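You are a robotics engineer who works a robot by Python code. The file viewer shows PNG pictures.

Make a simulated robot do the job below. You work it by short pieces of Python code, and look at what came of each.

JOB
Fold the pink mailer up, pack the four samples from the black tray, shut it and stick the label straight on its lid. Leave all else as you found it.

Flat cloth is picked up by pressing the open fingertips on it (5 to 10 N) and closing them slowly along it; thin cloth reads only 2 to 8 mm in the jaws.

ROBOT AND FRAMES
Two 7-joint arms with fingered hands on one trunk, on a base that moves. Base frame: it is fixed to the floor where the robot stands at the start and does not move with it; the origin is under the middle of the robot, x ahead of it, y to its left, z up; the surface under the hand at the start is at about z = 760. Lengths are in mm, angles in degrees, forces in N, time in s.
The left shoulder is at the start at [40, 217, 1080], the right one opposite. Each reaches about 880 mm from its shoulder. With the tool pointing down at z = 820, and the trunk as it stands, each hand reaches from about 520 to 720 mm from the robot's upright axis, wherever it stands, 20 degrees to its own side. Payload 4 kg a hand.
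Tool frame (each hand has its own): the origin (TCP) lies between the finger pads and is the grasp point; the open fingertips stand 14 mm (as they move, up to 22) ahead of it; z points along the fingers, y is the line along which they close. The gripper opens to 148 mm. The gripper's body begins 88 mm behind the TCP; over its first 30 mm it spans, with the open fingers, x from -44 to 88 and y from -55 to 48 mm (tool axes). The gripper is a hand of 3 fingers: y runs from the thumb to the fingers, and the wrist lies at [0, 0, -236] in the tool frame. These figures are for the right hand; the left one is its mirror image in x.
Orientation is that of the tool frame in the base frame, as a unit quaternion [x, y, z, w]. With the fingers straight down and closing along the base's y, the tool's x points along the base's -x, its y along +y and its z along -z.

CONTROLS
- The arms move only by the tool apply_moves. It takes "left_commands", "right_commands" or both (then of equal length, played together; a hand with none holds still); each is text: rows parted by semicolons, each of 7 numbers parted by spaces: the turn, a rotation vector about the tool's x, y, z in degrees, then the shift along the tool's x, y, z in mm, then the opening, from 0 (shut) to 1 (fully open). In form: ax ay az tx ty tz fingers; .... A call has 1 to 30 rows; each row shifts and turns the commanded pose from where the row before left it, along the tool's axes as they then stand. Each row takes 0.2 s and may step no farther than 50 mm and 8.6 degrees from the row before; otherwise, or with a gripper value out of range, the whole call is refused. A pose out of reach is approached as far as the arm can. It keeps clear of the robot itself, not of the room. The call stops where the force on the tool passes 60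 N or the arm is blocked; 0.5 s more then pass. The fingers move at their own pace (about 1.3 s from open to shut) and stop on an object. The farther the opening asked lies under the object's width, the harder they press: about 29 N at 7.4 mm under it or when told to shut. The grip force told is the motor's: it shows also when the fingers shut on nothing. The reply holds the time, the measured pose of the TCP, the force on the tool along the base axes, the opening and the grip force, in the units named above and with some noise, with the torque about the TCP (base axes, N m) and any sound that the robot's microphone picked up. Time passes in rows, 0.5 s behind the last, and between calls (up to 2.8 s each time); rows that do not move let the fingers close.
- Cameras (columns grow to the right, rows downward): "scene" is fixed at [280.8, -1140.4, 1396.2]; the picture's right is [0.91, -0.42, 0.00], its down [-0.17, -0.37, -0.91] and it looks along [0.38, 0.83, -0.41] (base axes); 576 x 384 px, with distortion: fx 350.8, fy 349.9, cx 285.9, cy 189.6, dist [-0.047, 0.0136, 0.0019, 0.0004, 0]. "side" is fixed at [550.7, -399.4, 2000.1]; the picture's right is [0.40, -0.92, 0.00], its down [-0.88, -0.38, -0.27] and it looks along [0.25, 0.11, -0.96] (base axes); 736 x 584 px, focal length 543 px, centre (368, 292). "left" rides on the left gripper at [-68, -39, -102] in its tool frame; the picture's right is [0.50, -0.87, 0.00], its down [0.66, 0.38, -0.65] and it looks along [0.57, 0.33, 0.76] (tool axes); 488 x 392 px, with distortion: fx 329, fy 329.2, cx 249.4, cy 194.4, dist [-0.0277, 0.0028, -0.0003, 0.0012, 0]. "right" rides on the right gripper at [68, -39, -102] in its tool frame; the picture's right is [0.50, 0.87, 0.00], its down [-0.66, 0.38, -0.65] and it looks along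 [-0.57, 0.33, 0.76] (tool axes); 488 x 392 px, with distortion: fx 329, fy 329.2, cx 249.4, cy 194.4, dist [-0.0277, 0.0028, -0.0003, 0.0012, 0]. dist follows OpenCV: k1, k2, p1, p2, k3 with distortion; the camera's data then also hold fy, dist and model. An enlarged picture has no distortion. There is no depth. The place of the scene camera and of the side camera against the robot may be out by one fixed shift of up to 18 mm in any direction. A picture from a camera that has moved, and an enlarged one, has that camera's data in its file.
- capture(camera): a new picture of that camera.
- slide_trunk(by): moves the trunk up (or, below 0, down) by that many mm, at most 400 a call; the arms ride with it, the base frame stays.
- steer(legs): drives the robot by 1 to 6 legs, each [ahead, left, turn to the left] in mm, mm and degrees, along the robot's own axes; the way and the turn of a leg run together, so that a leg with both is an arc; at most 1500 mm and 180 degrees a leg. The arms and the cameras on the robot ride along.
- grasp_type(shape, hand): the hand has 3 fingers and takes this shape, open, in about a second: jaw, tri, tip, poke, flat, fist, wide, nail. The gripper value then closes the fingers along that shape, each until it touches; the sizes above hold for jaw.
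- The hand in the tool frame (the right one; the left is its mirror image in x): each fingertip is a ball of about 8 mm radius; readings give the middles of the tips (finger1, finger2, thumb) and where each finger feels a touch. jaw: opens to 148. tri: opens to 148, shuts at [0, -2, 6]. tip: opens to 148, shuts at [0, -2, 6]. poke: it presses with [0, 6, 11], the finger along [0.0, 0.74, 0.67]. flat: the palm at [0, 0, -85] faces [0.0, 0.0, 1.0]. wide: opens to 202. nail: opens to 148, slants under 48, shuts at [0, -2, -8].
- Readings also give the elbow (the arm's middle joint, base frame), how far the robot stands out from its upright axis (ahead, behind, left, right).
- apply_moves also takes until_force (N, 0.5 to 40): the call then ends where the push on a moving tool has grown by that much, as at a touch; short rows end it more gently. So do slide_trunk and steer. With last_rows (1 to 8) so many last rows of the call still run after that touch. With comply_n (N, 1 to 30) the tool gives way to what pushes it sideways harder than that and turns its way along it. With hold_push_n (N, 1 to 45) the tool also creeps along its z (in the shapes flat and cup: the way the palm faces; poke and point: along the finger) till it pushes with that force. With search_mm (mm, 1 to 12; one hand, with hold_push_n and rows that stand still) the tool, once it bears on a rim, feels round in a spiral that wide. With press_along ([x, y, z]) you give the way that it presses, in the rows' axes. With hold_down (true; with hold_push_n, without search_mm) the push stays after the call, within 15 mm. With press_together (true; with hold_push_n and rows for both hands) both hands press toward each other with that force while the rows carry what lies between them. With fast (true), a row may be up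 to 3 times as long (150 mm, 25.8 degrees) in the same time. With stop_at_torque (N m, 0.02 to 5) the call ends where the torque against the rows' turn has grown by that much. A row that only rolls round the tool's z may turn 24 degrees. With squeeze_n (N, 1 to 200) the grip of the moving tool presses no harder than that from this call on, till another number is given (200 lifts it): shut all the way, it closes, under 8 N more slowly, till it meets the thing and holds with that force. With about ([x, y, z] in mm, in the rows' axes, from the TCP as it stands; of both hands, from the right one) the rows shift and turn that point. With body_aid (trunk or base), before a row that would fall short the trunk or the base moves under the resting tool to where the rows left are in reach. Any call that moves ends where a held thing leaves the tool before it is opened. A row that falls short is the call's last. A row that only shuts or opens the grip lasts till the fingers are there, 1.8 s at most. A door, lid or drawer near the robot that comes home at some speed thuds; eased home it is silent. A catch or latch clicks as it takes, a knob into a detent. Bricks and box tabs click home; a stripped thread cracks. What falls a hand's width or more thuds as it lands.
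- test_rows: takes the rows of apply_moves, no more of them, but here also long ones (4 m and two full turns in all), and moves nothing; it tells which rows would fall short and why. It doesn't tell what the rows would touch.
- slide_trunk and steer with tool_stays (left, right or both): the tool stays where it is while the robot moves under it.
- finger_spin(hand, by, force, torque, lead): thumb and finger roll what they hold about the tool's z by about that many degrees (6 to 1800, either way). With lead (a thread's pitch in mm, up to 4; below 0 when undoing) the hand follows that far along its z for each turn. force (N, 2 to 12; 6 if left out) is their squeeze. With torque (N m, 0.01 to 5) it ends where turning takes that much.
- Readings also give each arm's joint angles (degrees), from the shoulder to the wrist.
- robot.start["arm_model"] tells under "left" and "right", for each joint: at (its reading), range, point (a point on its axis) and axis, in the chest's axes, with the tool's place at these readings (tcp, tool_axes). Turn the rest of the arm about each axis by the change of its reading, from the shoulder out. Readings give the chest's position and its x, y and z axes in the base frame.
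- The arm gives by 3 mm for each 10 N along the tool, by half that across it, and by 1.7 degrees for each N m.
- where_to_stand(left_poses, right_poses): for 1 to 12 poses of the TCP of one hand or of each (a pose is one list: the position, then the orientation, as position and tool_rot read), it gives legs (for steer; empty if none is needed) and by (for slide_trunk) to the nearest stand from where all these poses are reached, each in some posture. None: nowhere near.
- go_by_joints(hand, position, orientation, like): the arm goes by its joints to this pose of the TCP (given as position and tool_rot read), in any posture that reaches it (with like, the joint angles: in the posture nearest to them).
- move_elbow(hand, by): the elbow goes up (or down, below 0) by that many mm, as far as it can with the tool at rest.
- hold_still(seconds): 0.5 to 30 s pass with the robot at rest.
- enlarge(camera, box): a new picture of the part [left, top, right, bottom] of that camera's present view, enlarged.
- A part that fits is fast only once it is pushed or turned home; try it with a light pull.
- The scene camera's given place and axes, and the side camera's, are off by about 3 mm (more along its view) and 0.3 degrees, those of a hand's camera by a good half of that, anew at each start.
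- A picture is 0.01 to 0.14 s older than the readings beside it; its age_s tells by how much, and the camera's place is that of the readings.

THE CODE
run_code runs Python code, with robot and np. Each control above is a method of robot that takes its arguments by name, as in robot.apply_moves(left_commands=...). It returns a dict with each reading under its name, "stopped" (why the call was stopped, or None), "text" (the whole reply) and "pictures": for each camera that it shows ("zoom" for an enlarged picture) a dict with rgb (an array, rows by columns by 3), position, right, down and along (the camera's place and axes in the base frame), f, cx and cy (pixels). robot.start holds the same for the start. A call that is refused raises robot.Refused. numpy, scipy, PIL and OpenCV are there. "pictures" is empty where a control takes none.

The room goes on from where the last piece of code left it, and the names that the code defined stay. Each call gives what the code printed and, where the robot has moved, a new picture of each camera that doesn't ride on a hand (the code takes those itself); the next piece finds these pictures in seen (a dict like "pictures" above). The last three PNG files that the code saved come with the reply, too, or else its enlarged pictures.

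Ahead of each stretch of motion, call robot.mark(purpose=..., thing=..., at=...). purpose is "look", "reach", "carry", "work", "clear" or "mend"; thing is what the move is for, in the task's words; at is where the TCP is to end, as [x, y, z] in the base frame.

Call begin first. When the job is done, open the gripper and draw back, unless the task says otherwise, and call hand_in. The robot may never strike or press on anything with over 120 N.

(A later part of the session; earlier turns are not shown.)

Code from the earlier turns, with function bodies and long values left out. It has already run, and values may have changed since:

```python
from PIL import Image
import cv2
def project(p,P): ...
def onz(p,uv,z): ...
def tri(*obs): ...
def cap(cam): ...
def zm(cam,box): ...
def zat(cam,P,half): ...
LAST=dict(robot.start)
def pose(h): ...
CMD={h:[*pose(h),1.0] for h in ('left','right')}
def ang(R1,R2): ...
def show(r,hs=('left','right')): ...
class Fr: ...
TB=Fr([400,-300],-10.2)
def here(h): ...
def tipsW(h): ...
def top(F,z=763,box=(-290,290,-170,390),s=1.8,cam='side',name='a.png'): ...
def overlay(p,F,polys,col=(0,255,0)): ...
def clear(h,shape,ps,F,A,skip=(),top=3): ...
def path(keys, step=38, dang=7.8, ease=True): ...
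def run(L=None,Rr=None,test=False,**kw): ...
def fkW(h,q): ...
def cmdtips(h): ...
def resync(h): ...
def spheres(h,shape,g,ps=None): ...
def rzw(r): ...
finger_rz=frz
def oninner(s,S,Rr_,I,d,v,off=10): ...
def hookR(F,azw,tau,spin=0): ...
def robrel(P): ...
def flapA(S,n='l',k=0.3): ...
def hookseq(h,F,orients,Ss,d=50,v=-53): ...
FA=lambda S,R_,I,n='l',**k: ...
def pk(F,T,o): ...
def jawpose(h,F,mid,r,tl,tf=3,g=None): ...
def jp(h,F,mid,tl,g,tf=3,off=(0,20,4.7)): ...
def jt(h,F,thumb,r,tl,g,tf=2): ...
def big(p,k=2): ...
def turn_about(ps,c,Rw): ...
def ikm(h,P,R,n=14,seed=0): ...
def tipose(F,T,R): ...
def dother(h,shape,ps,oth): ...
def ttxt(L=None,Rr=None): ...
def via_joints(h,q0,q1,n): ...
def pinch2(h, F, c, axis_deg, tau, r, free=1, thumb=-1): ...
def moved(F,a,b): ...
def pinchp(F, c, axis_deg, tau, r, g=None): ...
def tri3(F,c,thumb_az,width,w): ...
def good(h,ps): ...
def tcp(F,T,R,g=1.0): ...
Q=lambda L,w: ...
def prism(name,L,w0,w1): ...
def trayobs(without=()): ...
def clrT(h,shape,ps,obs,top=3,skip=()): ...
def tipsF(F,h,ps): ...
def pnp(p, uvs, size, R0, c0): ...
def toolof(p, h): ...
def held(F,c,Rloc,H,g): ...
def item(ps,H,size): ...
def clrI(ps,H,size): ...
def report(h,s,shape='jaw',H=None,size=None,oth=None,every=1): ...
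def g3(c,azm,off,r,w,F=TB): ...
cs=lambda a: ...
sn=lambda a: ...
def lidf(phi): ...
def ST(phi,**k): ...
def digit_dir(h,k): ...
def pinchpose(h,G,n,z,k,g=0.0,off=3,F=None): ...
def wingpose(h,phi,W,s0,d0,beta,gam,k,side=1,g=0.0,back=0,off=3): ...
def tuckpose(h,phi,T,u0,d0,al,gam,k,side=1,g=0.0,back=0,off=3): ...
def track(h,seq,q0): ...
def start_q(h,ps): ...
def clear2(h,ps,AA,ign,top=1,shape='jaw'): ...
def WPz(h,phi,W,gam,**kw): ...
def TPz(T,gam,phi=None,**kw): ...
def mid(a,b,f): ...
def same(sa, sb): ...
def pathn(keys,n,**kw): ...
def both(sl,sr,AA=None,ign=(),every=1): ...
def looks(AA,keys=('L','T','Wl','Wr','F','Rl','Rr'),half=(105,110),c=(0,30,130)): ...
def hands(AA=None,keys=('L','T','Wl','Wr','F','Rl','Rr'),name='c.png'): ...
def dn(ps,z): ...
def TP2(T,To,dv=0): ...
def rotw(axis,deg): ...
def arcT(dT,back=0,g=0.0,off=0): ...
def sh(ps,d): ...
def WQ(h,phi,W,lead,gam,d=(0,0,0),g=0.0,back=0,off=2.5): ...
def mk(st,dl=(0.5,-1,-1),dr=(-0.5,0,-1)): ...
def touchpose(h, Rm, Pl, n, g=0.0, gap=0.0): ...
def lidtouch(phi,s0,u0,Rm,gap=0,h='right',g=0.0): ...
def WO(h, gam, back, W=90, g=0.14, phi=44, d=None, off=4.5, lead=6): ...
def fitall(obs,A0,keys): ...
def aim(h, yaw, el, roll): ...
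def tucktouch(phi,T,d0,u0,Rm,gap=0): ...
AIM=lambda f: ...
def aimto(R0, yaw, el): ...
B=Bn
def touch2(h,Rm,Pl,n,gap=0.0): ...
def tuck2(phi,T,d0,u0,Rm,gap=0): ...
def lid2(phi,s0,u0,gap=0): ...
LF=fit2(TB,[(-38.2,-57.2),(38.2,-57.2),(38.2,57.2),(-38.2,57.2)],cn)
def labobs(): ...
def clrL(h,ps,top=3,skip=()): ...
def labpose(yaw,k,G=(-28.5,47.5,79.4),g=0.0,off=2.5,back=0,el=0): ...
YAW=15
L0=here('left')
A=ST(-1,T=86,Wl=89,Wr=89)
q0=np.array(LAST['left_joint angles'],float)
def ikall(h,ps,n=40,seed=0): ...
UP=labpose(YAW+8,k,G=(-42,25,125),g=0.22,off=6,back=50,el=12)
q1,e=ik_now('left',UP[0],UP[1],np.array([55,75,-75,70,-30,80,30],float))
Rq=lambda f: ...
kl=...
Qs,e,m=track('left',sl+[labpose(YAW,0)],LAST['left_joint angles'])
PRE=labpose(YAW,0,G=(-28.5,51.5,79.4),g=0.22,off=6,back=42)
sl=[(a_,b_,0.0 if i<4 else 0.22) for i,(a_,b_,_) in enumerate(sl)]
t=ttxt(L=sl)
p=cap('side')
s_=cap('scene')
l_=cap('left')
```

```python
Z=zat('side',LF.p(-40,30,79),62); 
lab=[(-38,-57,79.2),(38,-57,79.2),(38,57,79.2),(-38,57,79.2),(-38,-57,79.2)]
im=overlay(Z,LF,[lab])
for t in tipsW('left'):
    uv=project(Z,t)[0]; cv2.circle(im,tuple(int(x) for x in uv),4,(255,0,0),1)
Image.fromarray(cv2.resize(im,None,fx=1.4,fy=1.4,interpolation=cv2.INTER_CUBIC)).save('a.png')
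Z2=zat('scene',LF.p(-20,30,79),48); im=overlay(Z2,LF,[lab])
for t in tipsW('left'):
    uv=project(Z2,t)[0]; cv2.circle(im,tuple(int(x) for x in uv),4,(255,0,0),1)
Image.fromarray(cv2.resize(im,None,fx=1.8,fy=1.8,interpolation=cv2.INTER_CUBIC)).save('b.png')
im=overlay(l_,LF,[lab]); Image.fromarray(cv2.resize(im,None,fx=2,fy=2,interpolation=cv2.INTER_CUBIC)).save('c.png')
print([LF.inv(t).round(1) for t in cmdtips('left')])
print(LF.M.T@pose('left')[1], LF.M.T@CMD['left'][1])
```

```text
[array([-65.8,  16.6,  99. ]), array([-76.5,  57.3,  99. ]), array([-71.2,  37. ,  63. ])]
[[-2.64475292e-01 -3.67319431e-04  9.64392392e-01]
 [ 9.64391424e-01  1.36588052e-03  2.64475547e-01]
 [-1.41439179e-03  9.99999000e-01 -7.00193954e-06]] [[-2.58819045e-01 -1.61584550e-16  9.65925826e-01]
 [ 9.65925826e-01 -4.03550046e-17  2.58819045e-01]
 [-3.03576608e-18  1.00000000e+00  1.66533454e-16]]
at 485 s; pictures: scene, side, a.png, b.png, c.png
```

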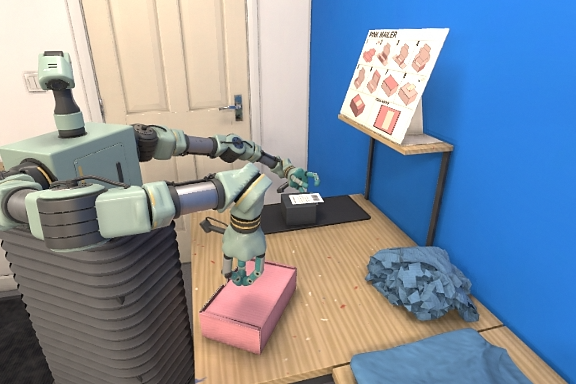

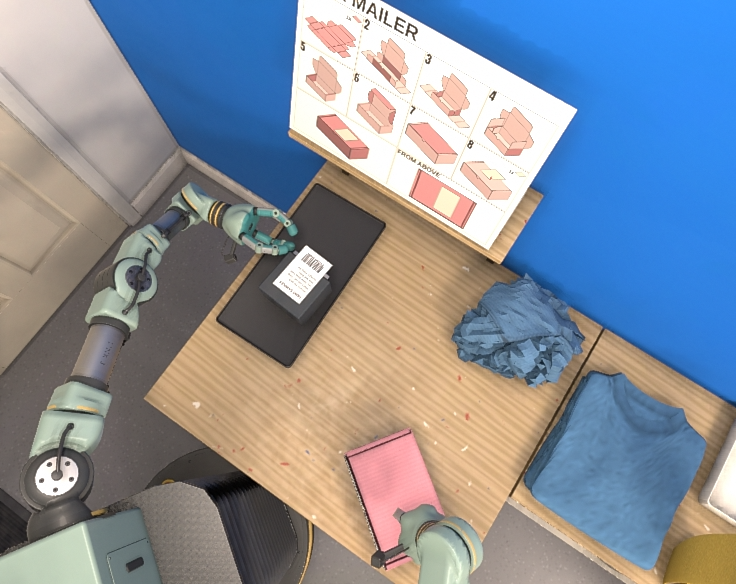

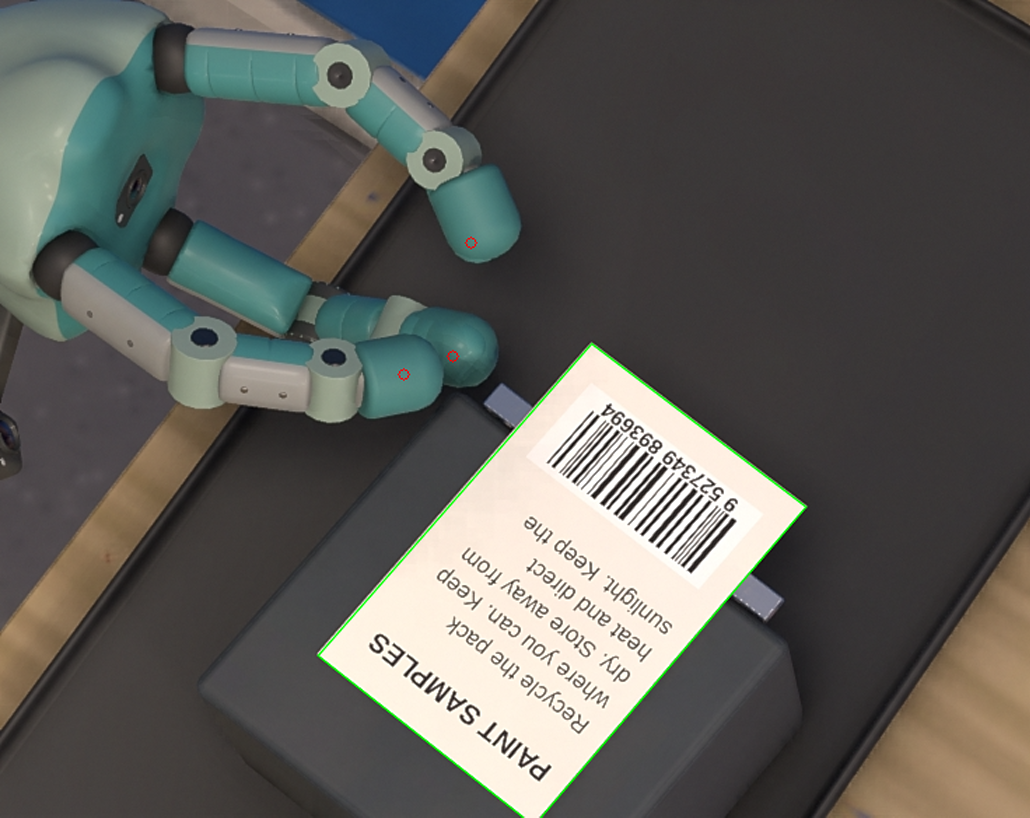

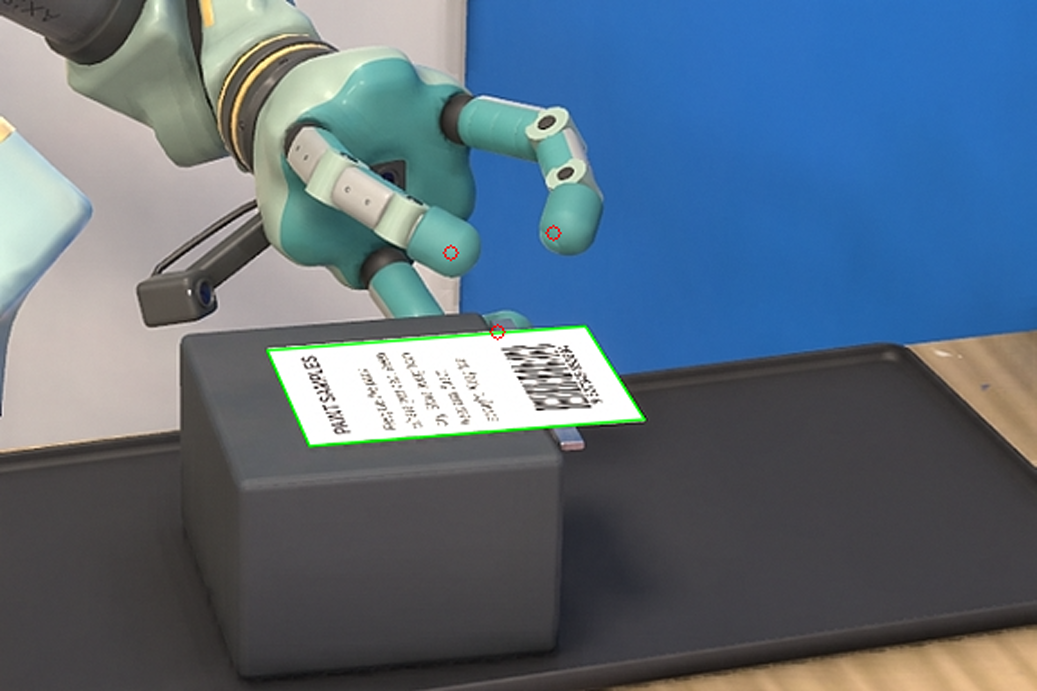

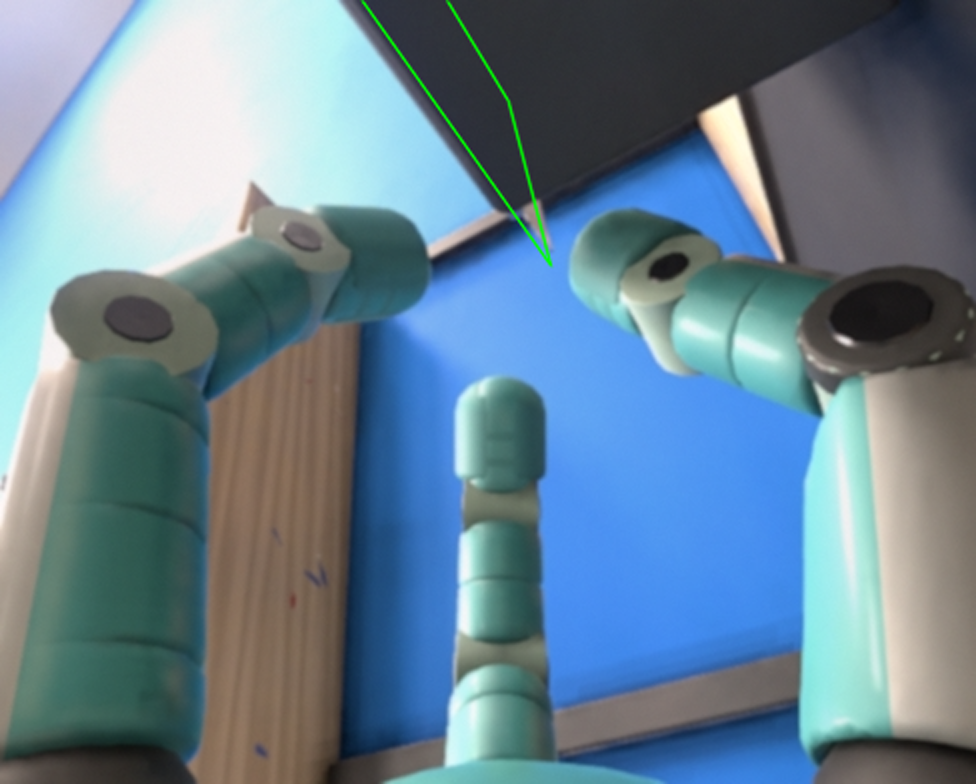

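```python
LFc=LF; LF=Fr(LFc.p(-1.3,-3.5,0),LFc.a)
print(resync('left'), LF.inv(CMD['left'][0]).round(1), LF.inv(pose('left')[0]).round(1))
G0=(-28.0,47.5,79.0)
k1=labpose(15,0,G0,0.22,6,back=26); k1=(k1[0]+LF.d((0,4,0)),k1[1],0.22)
k2=labpose(15,0,G0,0.20,5.5); k2=(k2[0]+LF.d((0,1.5,-1)),k2[1],0.2)
s=path([here('left'),k1,k2],step=14)
for ps in s: print(LF.inv(ps[0]).round(1),clrL('left',ps))
print(ttxt(L=s))
print(track('left',s,LAST['left_joint angles'])[0].round())
```

```text
[ 2.7 -0.1  0.1] [-75.7  39.1  87.1] [-75.1  36.5  87. ]
[-63.9  42.1  85.5] [(8.6, 'th0.5', 'disp_s2'), (8.6, 'th0.5', 'disp_s3'), (9.6, 'f10.0', 'disp_top')]
[-52.   44.7  84.4] [(7.7, 'th1.0', 'disp_s2'), (7.7, 'th1.0', 'disp_s3'), (8.2, 'f10.0', 'label')]
[-39.9  46.6  83.7] [(6.8, 'th1.5', 'disp_s2'), (6.8, 'th1.5', 'disp_s3'), (6.9, 'f10.0', 'label')]
[-33.8  47.4  83.5] [(5.8, 'th1.5', 'disp_s2'), (5.8, 'th1.5', 'disp_s3'), (6.5, 'f10.0', 'label')]
OK
[[  65.   64. -116.   31.    6.  108.   23.]
 [  66.   63. -116.   33.    7.  105.   23.]
 [  67.   64. -116.   36.    8.  102.   24.]
 [  67.   64. -116.   37.    9.  100.   24.]]
at 485 s; pictures: scene, side
```

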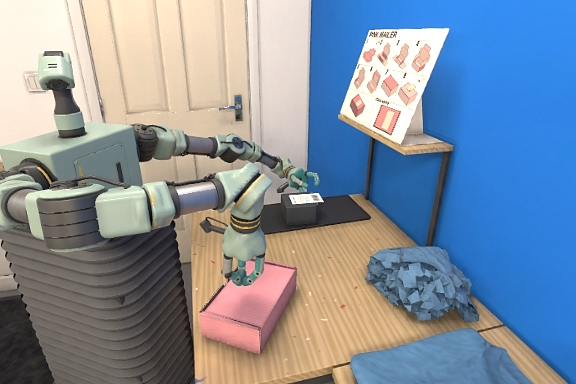

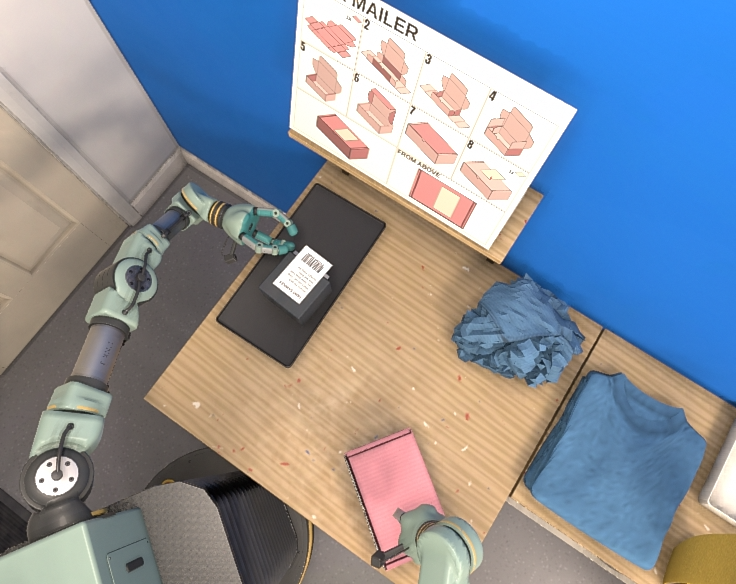

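```python
robot.mark(purpose='reach',thing='label',at=[float(x) for x in s[-1][0]])
r=run(L=s,until_force=6); show(r,('left',))
print(LF.inv(pose('left')[0]).round(1),[LF.inv(t).round(1) for t in tipsW('left')])
def lablook():
    Z=zat('side',LF.p(-30,30,79),62); im=overlay(Z,LFc,[lab])
    Image.fromarray(cv2.resize(im,None,fx=1.4,fy=1.4,interpolation=cv2.INTER_CUBIC)).save('a.png')
    Z2=zat('scene',LF.p(-20,30,79),48); im=overlay(Z2,LFc,[lab])
    Image.fromarray(cv2.resize(im,None,fx=1.8,fy=1.8,interpolation=cv2.INTER_CUBIC)).save('b.png')
    l_=cap('left'); im=overlay(l_,LF,[lab]); Image.fromarray(cv2.resize(im,None,fx=2,fy=2,interpolation=cv2.INTER_CUBIC)).save('c.png')
lablook()
```

```text
stopped: None t 487.2
left P [887.6, -106.1, 845.1] F [1.0, -0.5, 0.3] T [-0.02, 0.02, -0.02] w 30.6 g 0.1 q [68.0, 62.0, -120.0, 36.0, 11.0, 102.0, 22.0]
   left joints allow a turn about the tool's z of : [200.0, -150.0]
[-32.4  47.8  84.1] [array([-21.3,  30.3,  95.9]), array([-31.5,  67.9,  95.2]), array([-26.5,  49.5,  61.3])]
at 487 s; pictures: scene, side, a.png, b.png, c.png
```

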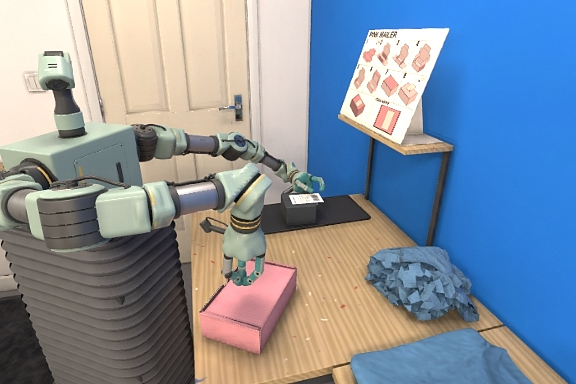

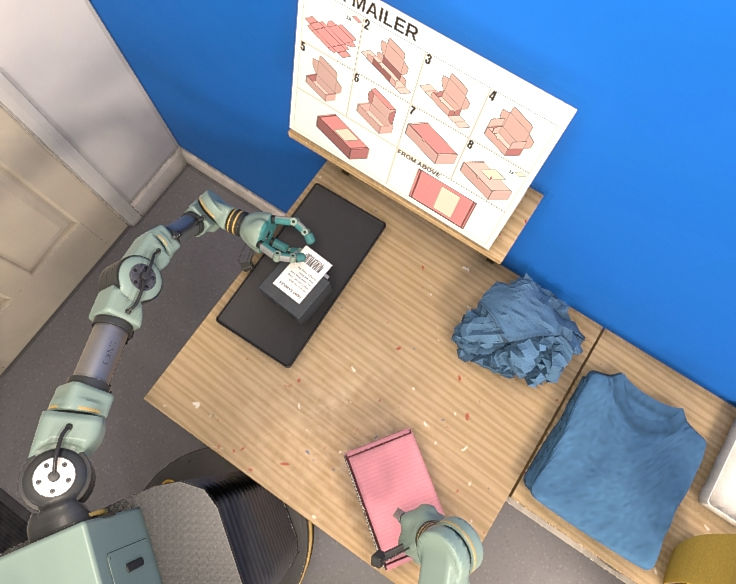

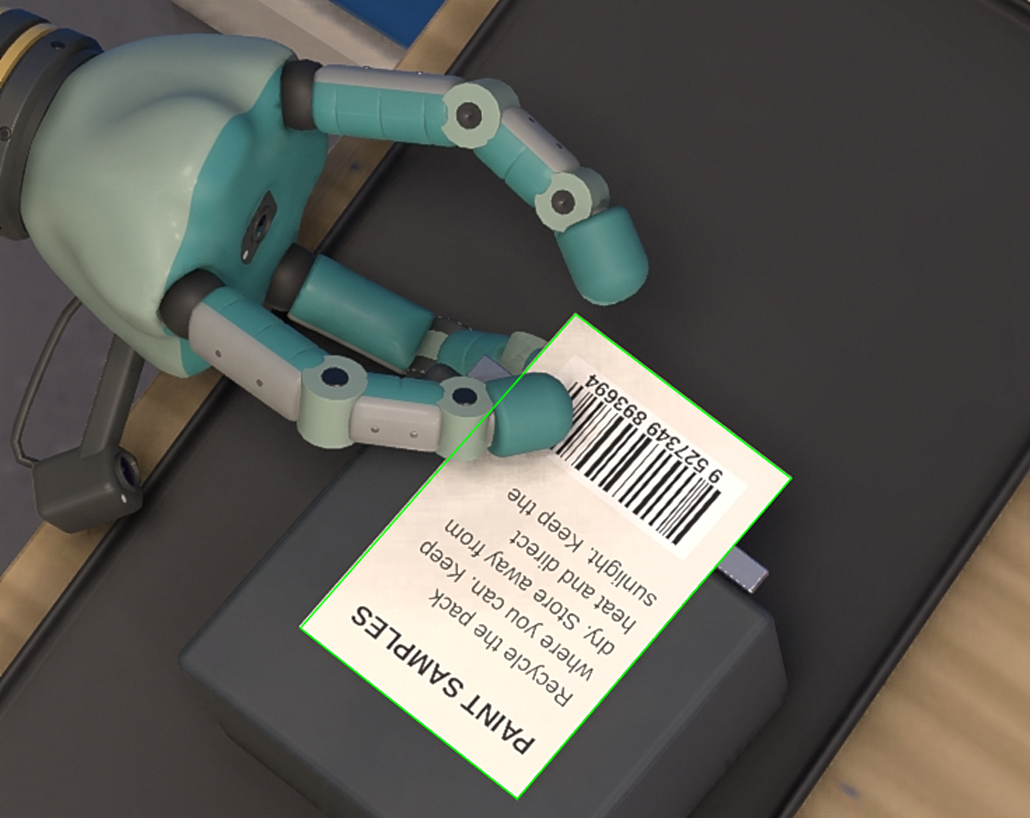

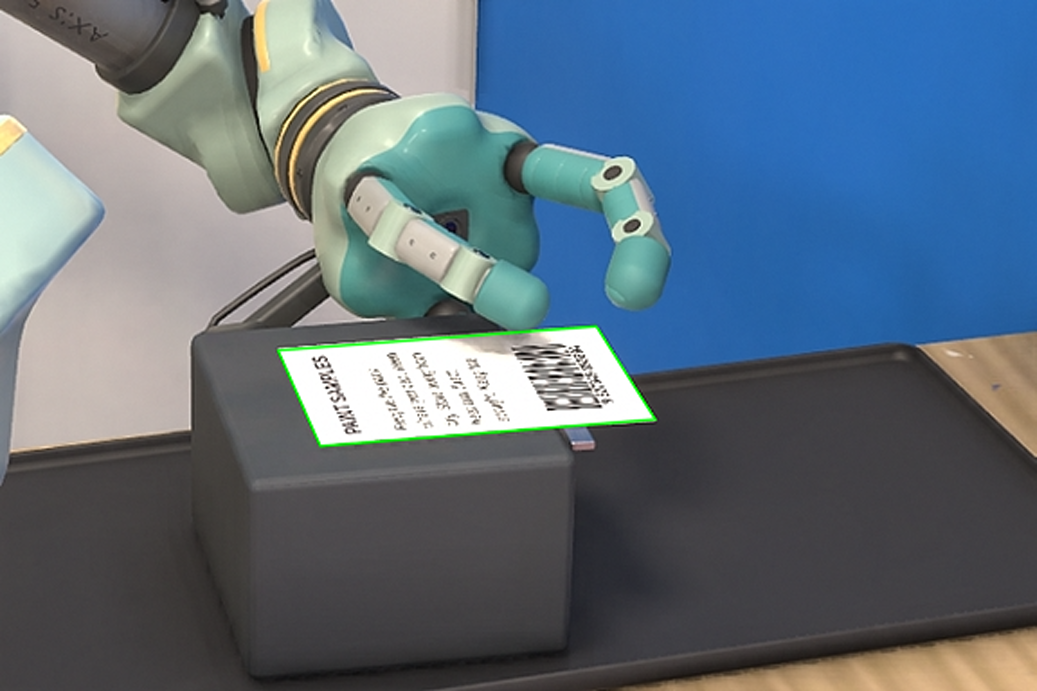

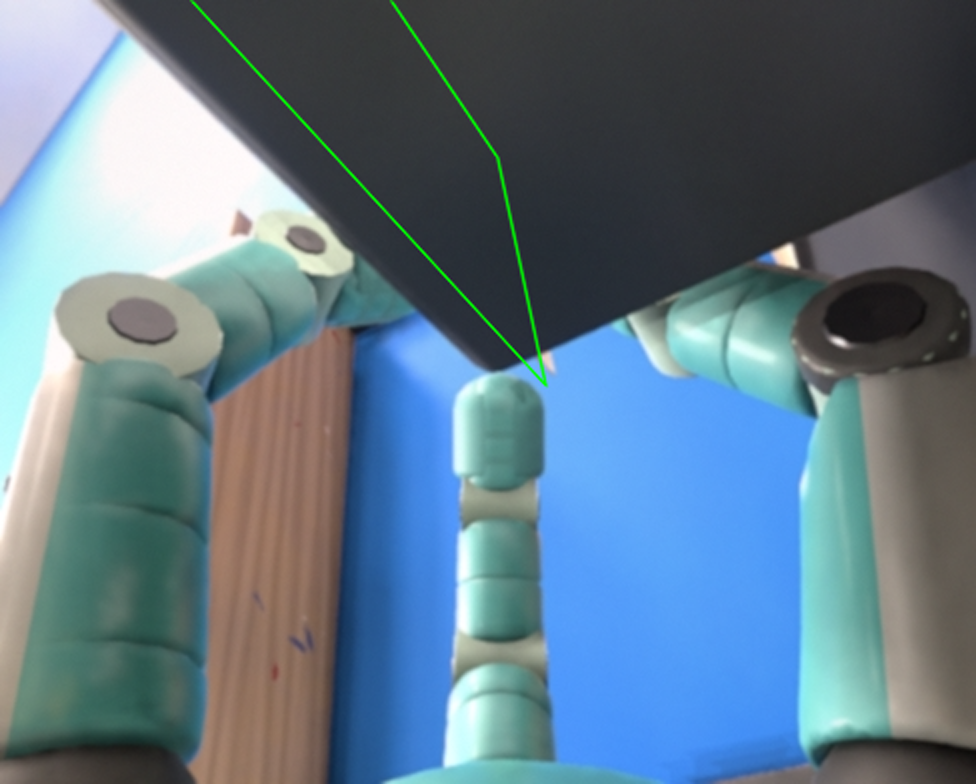

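```python
h0=here('left'); t1=(h0[0]+LF.d((0,-3,-2.2)),h0[1],0.0)
print(clrL('left',(t1[0]+LF.d((1.4,0.4,0.6)),t1[1],0.04),top=6,skip=('label',)))
robot.mark(purpose='reach',thing='label',at=[float(x) for x in t1[0]])
r=run(L=[(t1[0],t1[1],0.12),t1,t1,t1],squeeze_n=10); show(r,('left',))
print(LF.inv(pose('left')[0]).round(1),[LF.inv(t).round(1) for t in tipsW('left')], r.get('left_fingertips'))
lablook()
```

```text
[(0.2, 'f10.0', 'bar_s2'), (0.2, 'f10.0', 'bar_top'), (1.1, 'f10.5', 'bar_top'), (1.6, 'f10.5', 'bar_s0'), (1.8, 'f10.5', 'bar_s2'), (2.3, 'f10.5', 'disp_s2')]
stopped: None t 489.8
left P [884.6, -106.3, 841.9] F [1.0, -1.9, -0.2] T [-0.02, -0.01, 0.01] w 0.4 g 10.0 q [68.0, 63.0, -120.0, 37.0, 11.0, 102.0, 22.0]
   left_mean force : [0.74, -1.25, 0.0]
   left_touch : [None, [1.3, 0.9, 4.4], [0.0, -1.1, 6.1]]
   right_mean force : [-0.07, -0.26, 0.1]
   left joints allow a turn about the tool's z of : [200.0, -150.0]
[-31.5  45.   80.9] [array([-24.8,  39.8,  84. ]), array([-28.2,  51.9,  84.7]), array([-26.4,  46.2,  73.1])] [[-6.7, 3.1, 5.1], [5.8, 3.8, 5.0], [-0.2, -7.8, 5.2]]
at 490 s; pictures: scene, side, a.png, b.png, c.png
```

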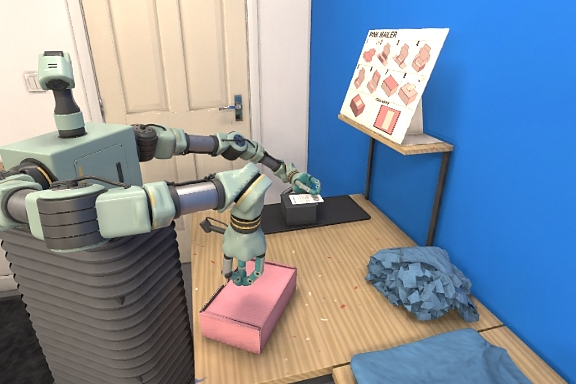

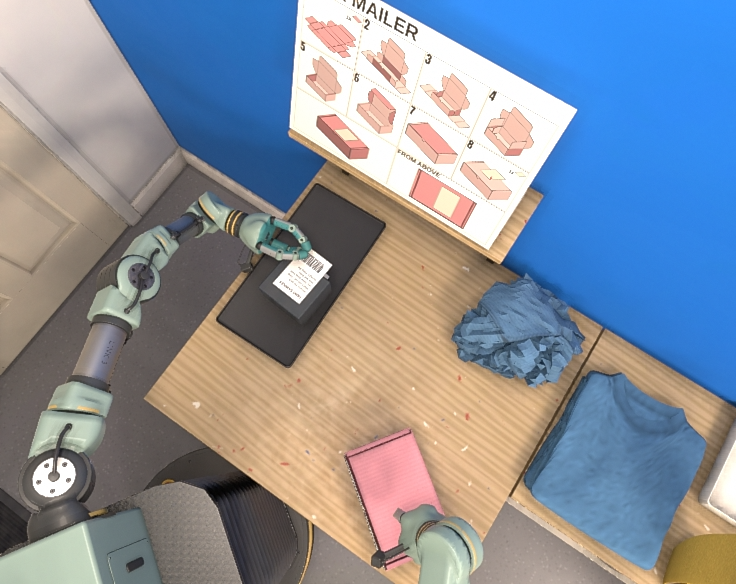

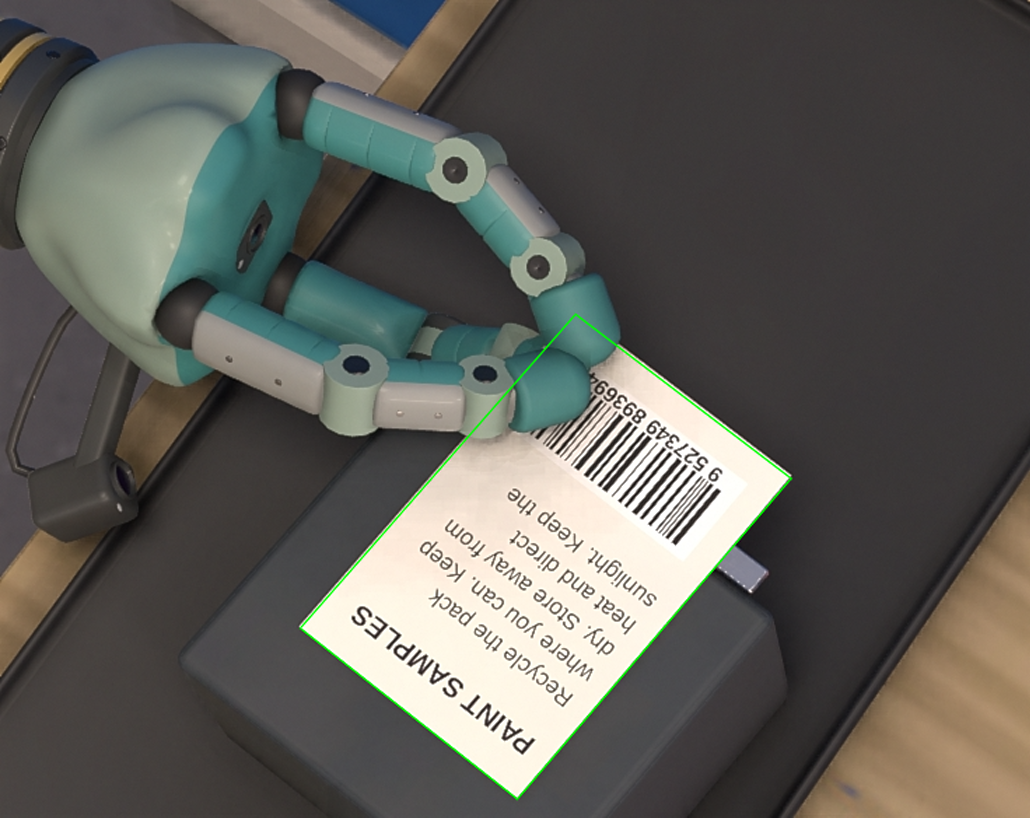

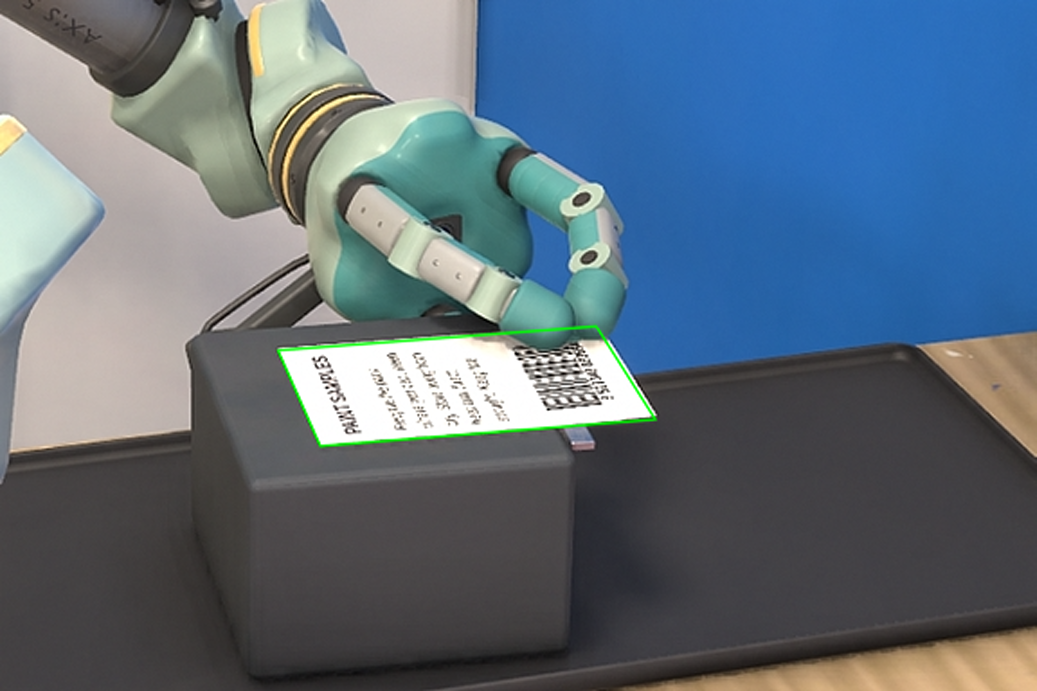

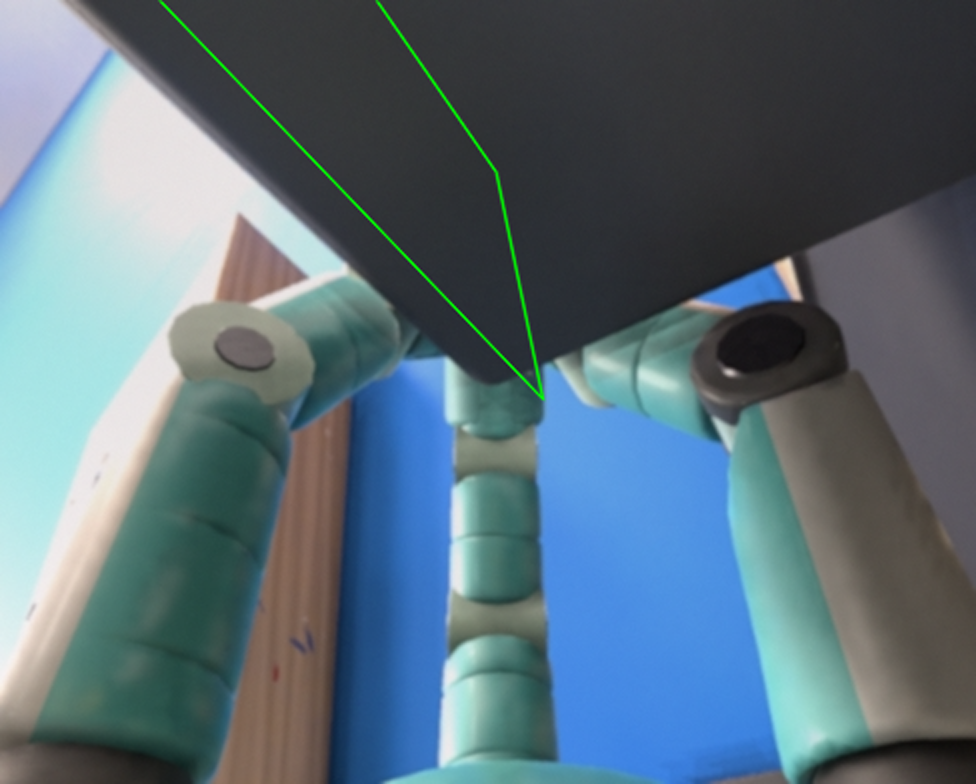

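```python
P,R=pose('left'); HL=(R.T@(LF.p(0,0,79)-P),R.T@LF.M); print(HL)
h0=here('left')
s=[(h0[0]+LF.d(d),h0[1],0.0) for d in [(0,1,4),(0,2,9),(0,3,15),(0,4,22),(0,4,30),(0,4,38)]]
print(ttxt(L=s))
robot.mark(purpose='carry',thing='label',at=[float(x) for x in s[-1][0]])
r=run(L=s,until_force=9); show(r,('left',))
print(LF.inv(pose('left')[0]).round(1), r.get('left_fingertips'))
def labpoly(H=None,ps=None):
    H=H or HL; P,R=(ps or pose('left'))[:2]
    return [P+R@(H[0]+H[1]@np.array([x,y,0])) for x,y,_ in lab]
def lablook2(half=(70,55),H=None):
    W=labpoly(H); c=np.mean(W[:4],0); poly=[LFc.inv(x) for x in W]; out=[]
    for cam,hf,k,nm in (('side',half[0],1.4,'a.png'),('scene',half[1],1.8,'b.png')):
        Z=zat(cam,c,hf); out.append(Z); Image.fromarray(cv2.resize(overlay(Z,LFc,[poly]),None,fx=k,fy=k,interpolation=cv2.INTER_CUBIC)).save(nm)
    l_=cap('left'); out.append(l_); Image.fromarray(cv2.resize(overlay(l_,LFc,[poly]),None,fx=2,fy=2,interpolation=cv2.INTER_CUBIC)).save('c.png'); return out
Zs=lablook2()
```

```text
(array([-51.61500749,  -1.88039964,  18.74600995]), array([[-0.25901684,  0.96587178,  0.00140842],
       [-0.00237039, -0.00209384,  0.999995  ],
       [ 0.9658699 ,  0.2590122 ,  0.00283184]]))
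OK
stopped: None t 492.0
left P [887.5, -104.2, 881.5] F [1.4, -0.4, -0.1] T [0.01, -0.02, -0.02] w 0.2 g 9.9 q [75.0, 67.0, -120.0, 44.0, 9.0, 96.0, 27.0]
   left_touch : [None, [3.0, 0.7, 4.6], [-0.7, -2.2, 6.3]]
   left joints allow a turn about the tool's z of : [210.0, -150.0]
[-34.2  47.3 120.5] [[-5.6, 3.6, 5.0], [4.8, 3.6, 6.5], [-0.2, -7.8, 5.2]]
at 492 s; pictures: scene, side, a.png, b.png, c.png
```

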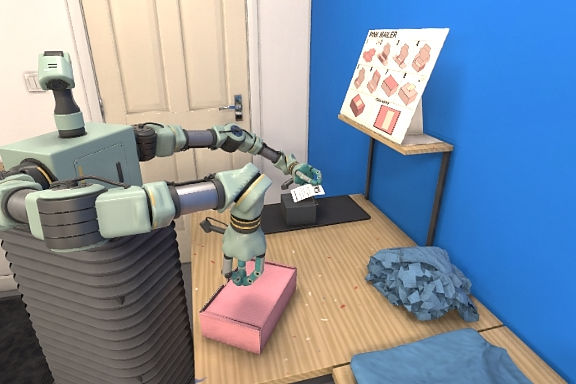

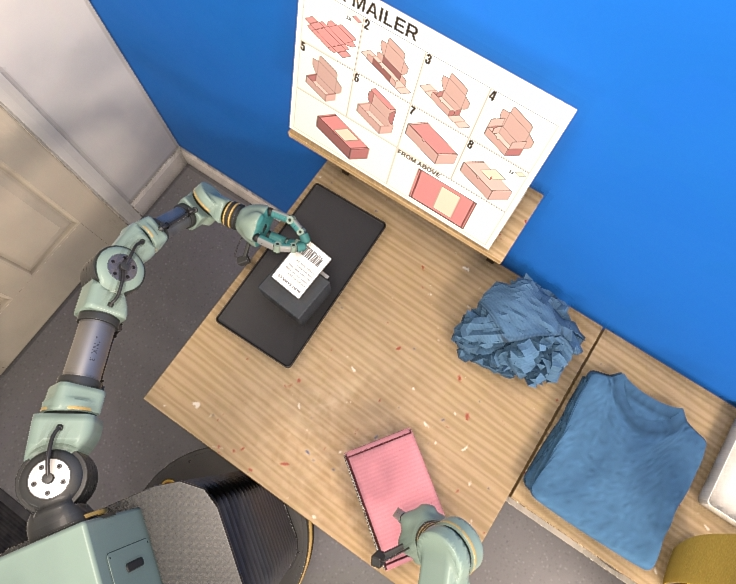

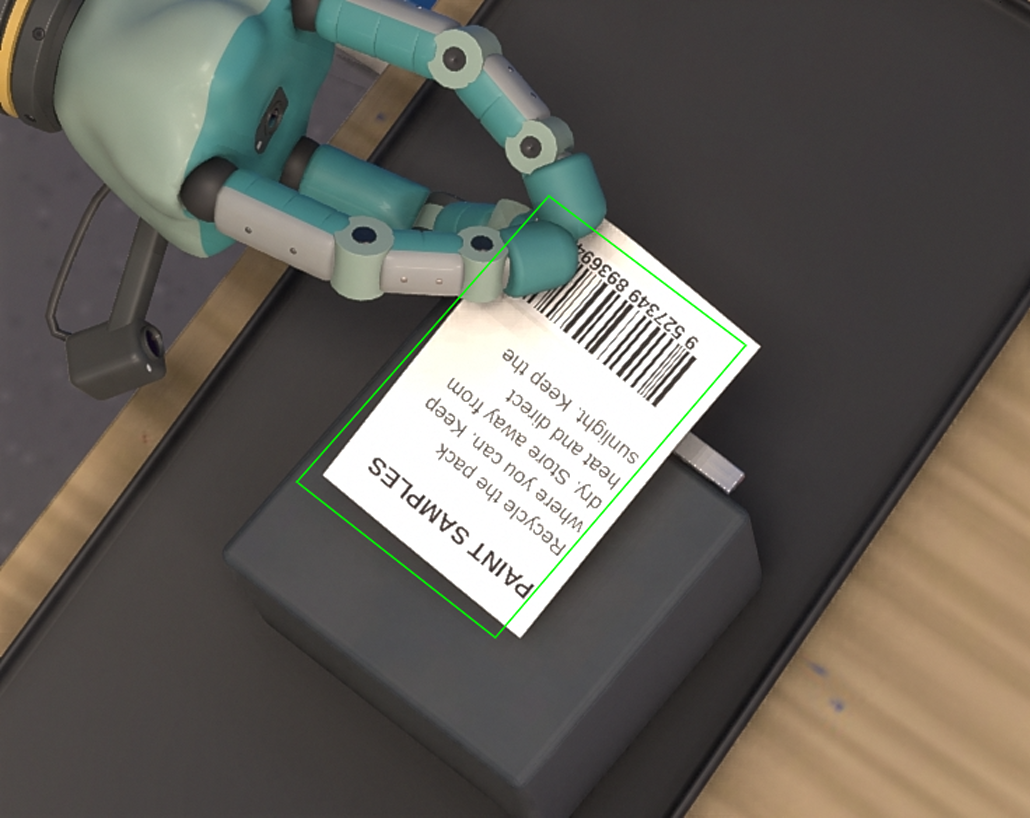

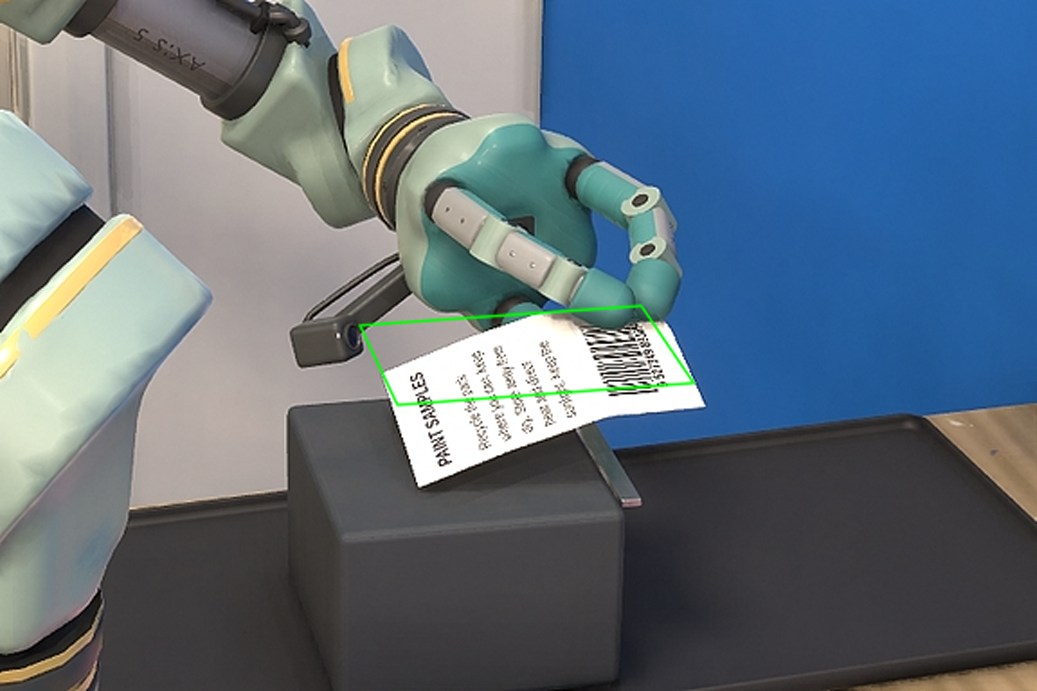

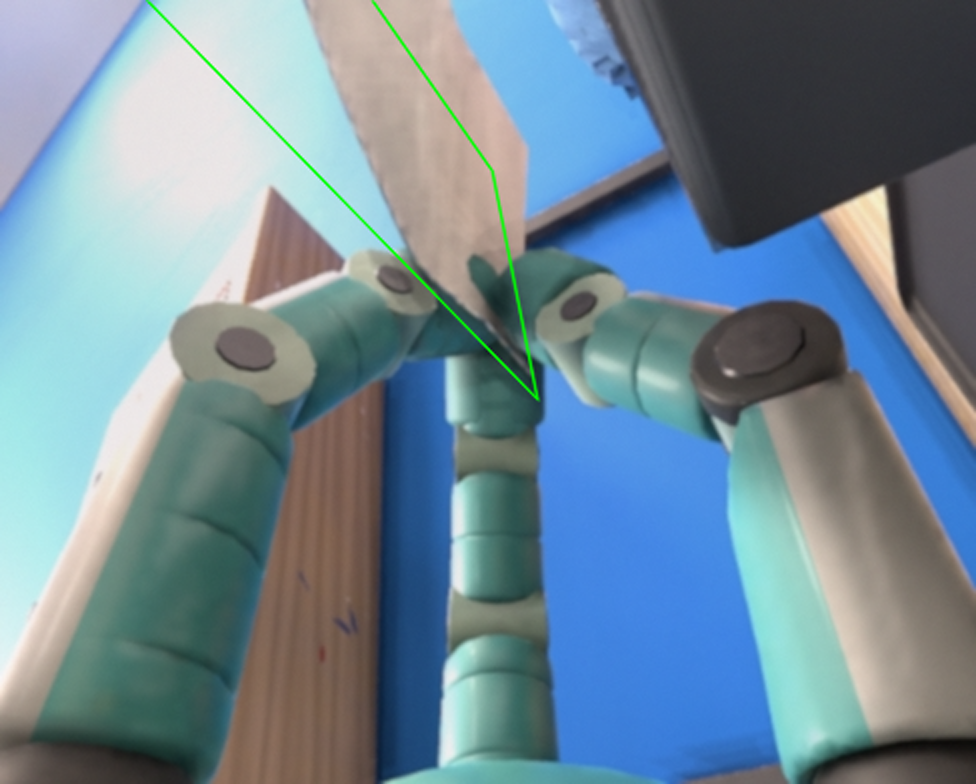

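```python
c=LF.p(0,0,105)
Za=zat('side',c,48); Zb=zat('scene',c,26)
Image.fromarray(big(Za,1.5)).save('a.png'); Image.fromarray(big(Zb,2)).save('b.png'); print(Za['rgb'].shape,Zb['rgb'].shape)
```

```text
(584, 736, 3) (384, 576, 3)
at 492 s; pictures: a.png, b.png
```

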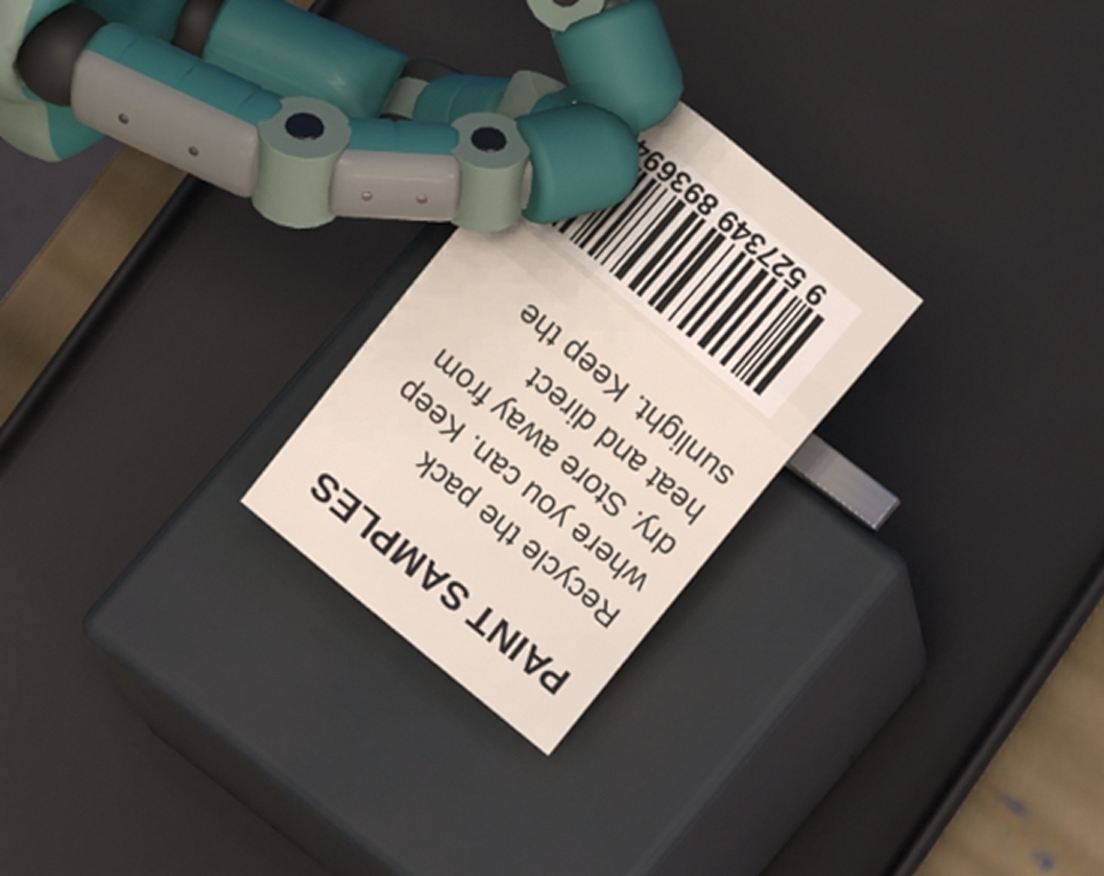

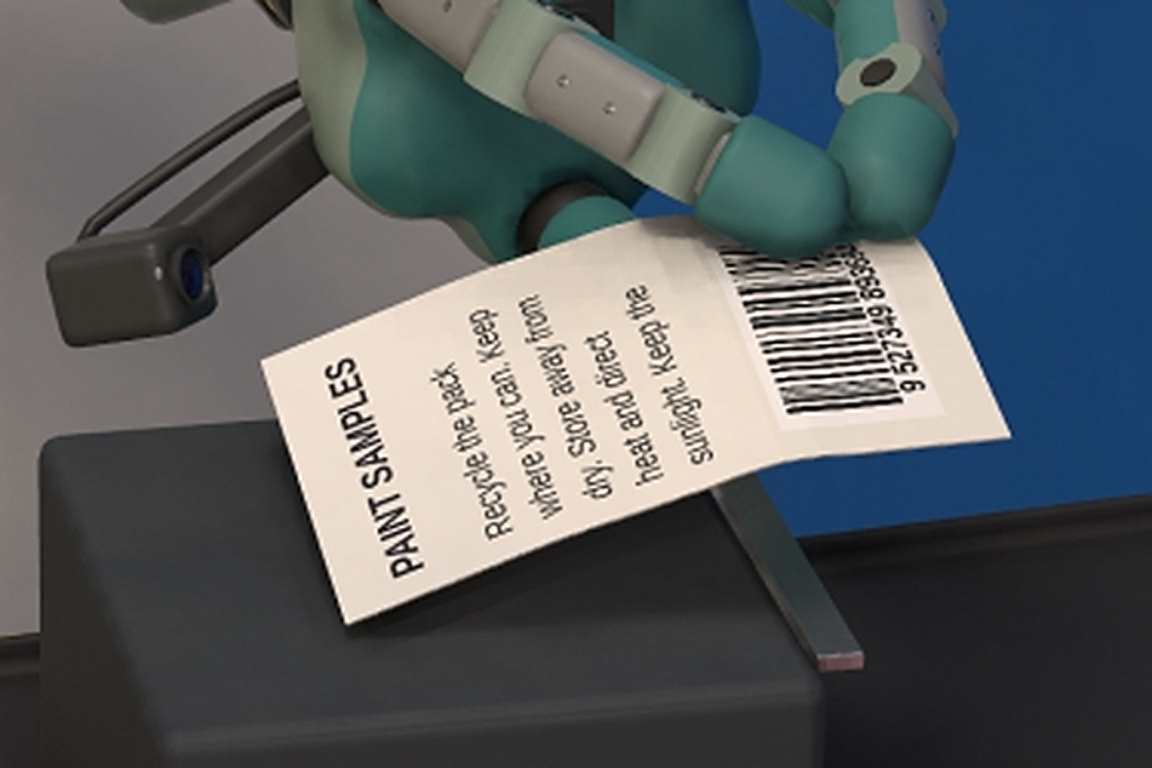

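```python
def px(x,y,k): return ((x+0.5)/k-0.5,(y+0.5)/k-0.5)
pts={'NL':((241,501),(260,361)),'NR':((549,756),(345,624)),'FR':((923,300),(1012,437)),'KR':((803,444),(782,463))}
for k,(a,b) in pts.items():
    X,e=tri((Za,px(*a,1.5)),(Zb,px(*b,2))); print(k,LFc.inv(X).round(1),e)
```

```text
NL [-44.8 -48.6  95.7] [0.1, 0.1]
NR [ 30.2 -48.8  81.9] [0.1, 0.1]
FR [ 35.   60.7 108.6] [0.2, 0.2]
KR [ 34.9  23.4 107.1] [1.0, 1.0]
at 492 s; pictures: none, as the robot has not moved
```

```python
Z=zm('side',[395,140,535,250]); Image.fromarray(big(Z,1.6)).save('a.png')
Z=zm('scene',[335,70,425,140]); Image.fromarray(big(Z,2)).save('b.png')
print(B.M.T@CMD['right'][1], B.inv(CMD['right'][0]), [B.inv(t).round(1) for t in tipsW('right')])
print(finger_rz('jaw',0),finger_rz('jaw',0.1)); print(A)
```

```text
[[-0.47964393 -0.87324507 -0.08593454]
 [-0.86080133  0.48726874 -0.14693618]
 [ 0.17018451  0.00349552 -0.98540601]] [ 50.27383325   0.6057704  135.7       ] [array([ 41.3,  -3.4, 129. ]), array([ 46.4,   5. , 126.9]), array([ 51. ,  -2.8, 129.5])]
[(8, 6), (np.float64(21.19225803607406), np.float64(-12.840497018646811)), (np.float64(40.87664906752755), np.float64(-39.3268095162527)), (np.float64(35.0), np.float64(-92.0))] [(15.4, 6), (np.float64(27.926697805345626), np.float64(-13.289423062744753)), (np.float64(46.831716714471405), np.float64(-40.3375331639255)), (np.float64(35.0), np.float64(-92.0))]
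{'B': 86.4, 'L': 94.6, 'F': 88, 'Wr': 89, 'EBr': 90, 'EFr': 90, 'EBl': 90, 'EFl': 90, 'Sl': 90, 'Rl': 90, 'Il': 90, 'Sr': 90, 'Rr': 90, 'Ir': 90, 'Wl': 89, 'T': 86}
at 492 s; pictures: a.png, b.png
```

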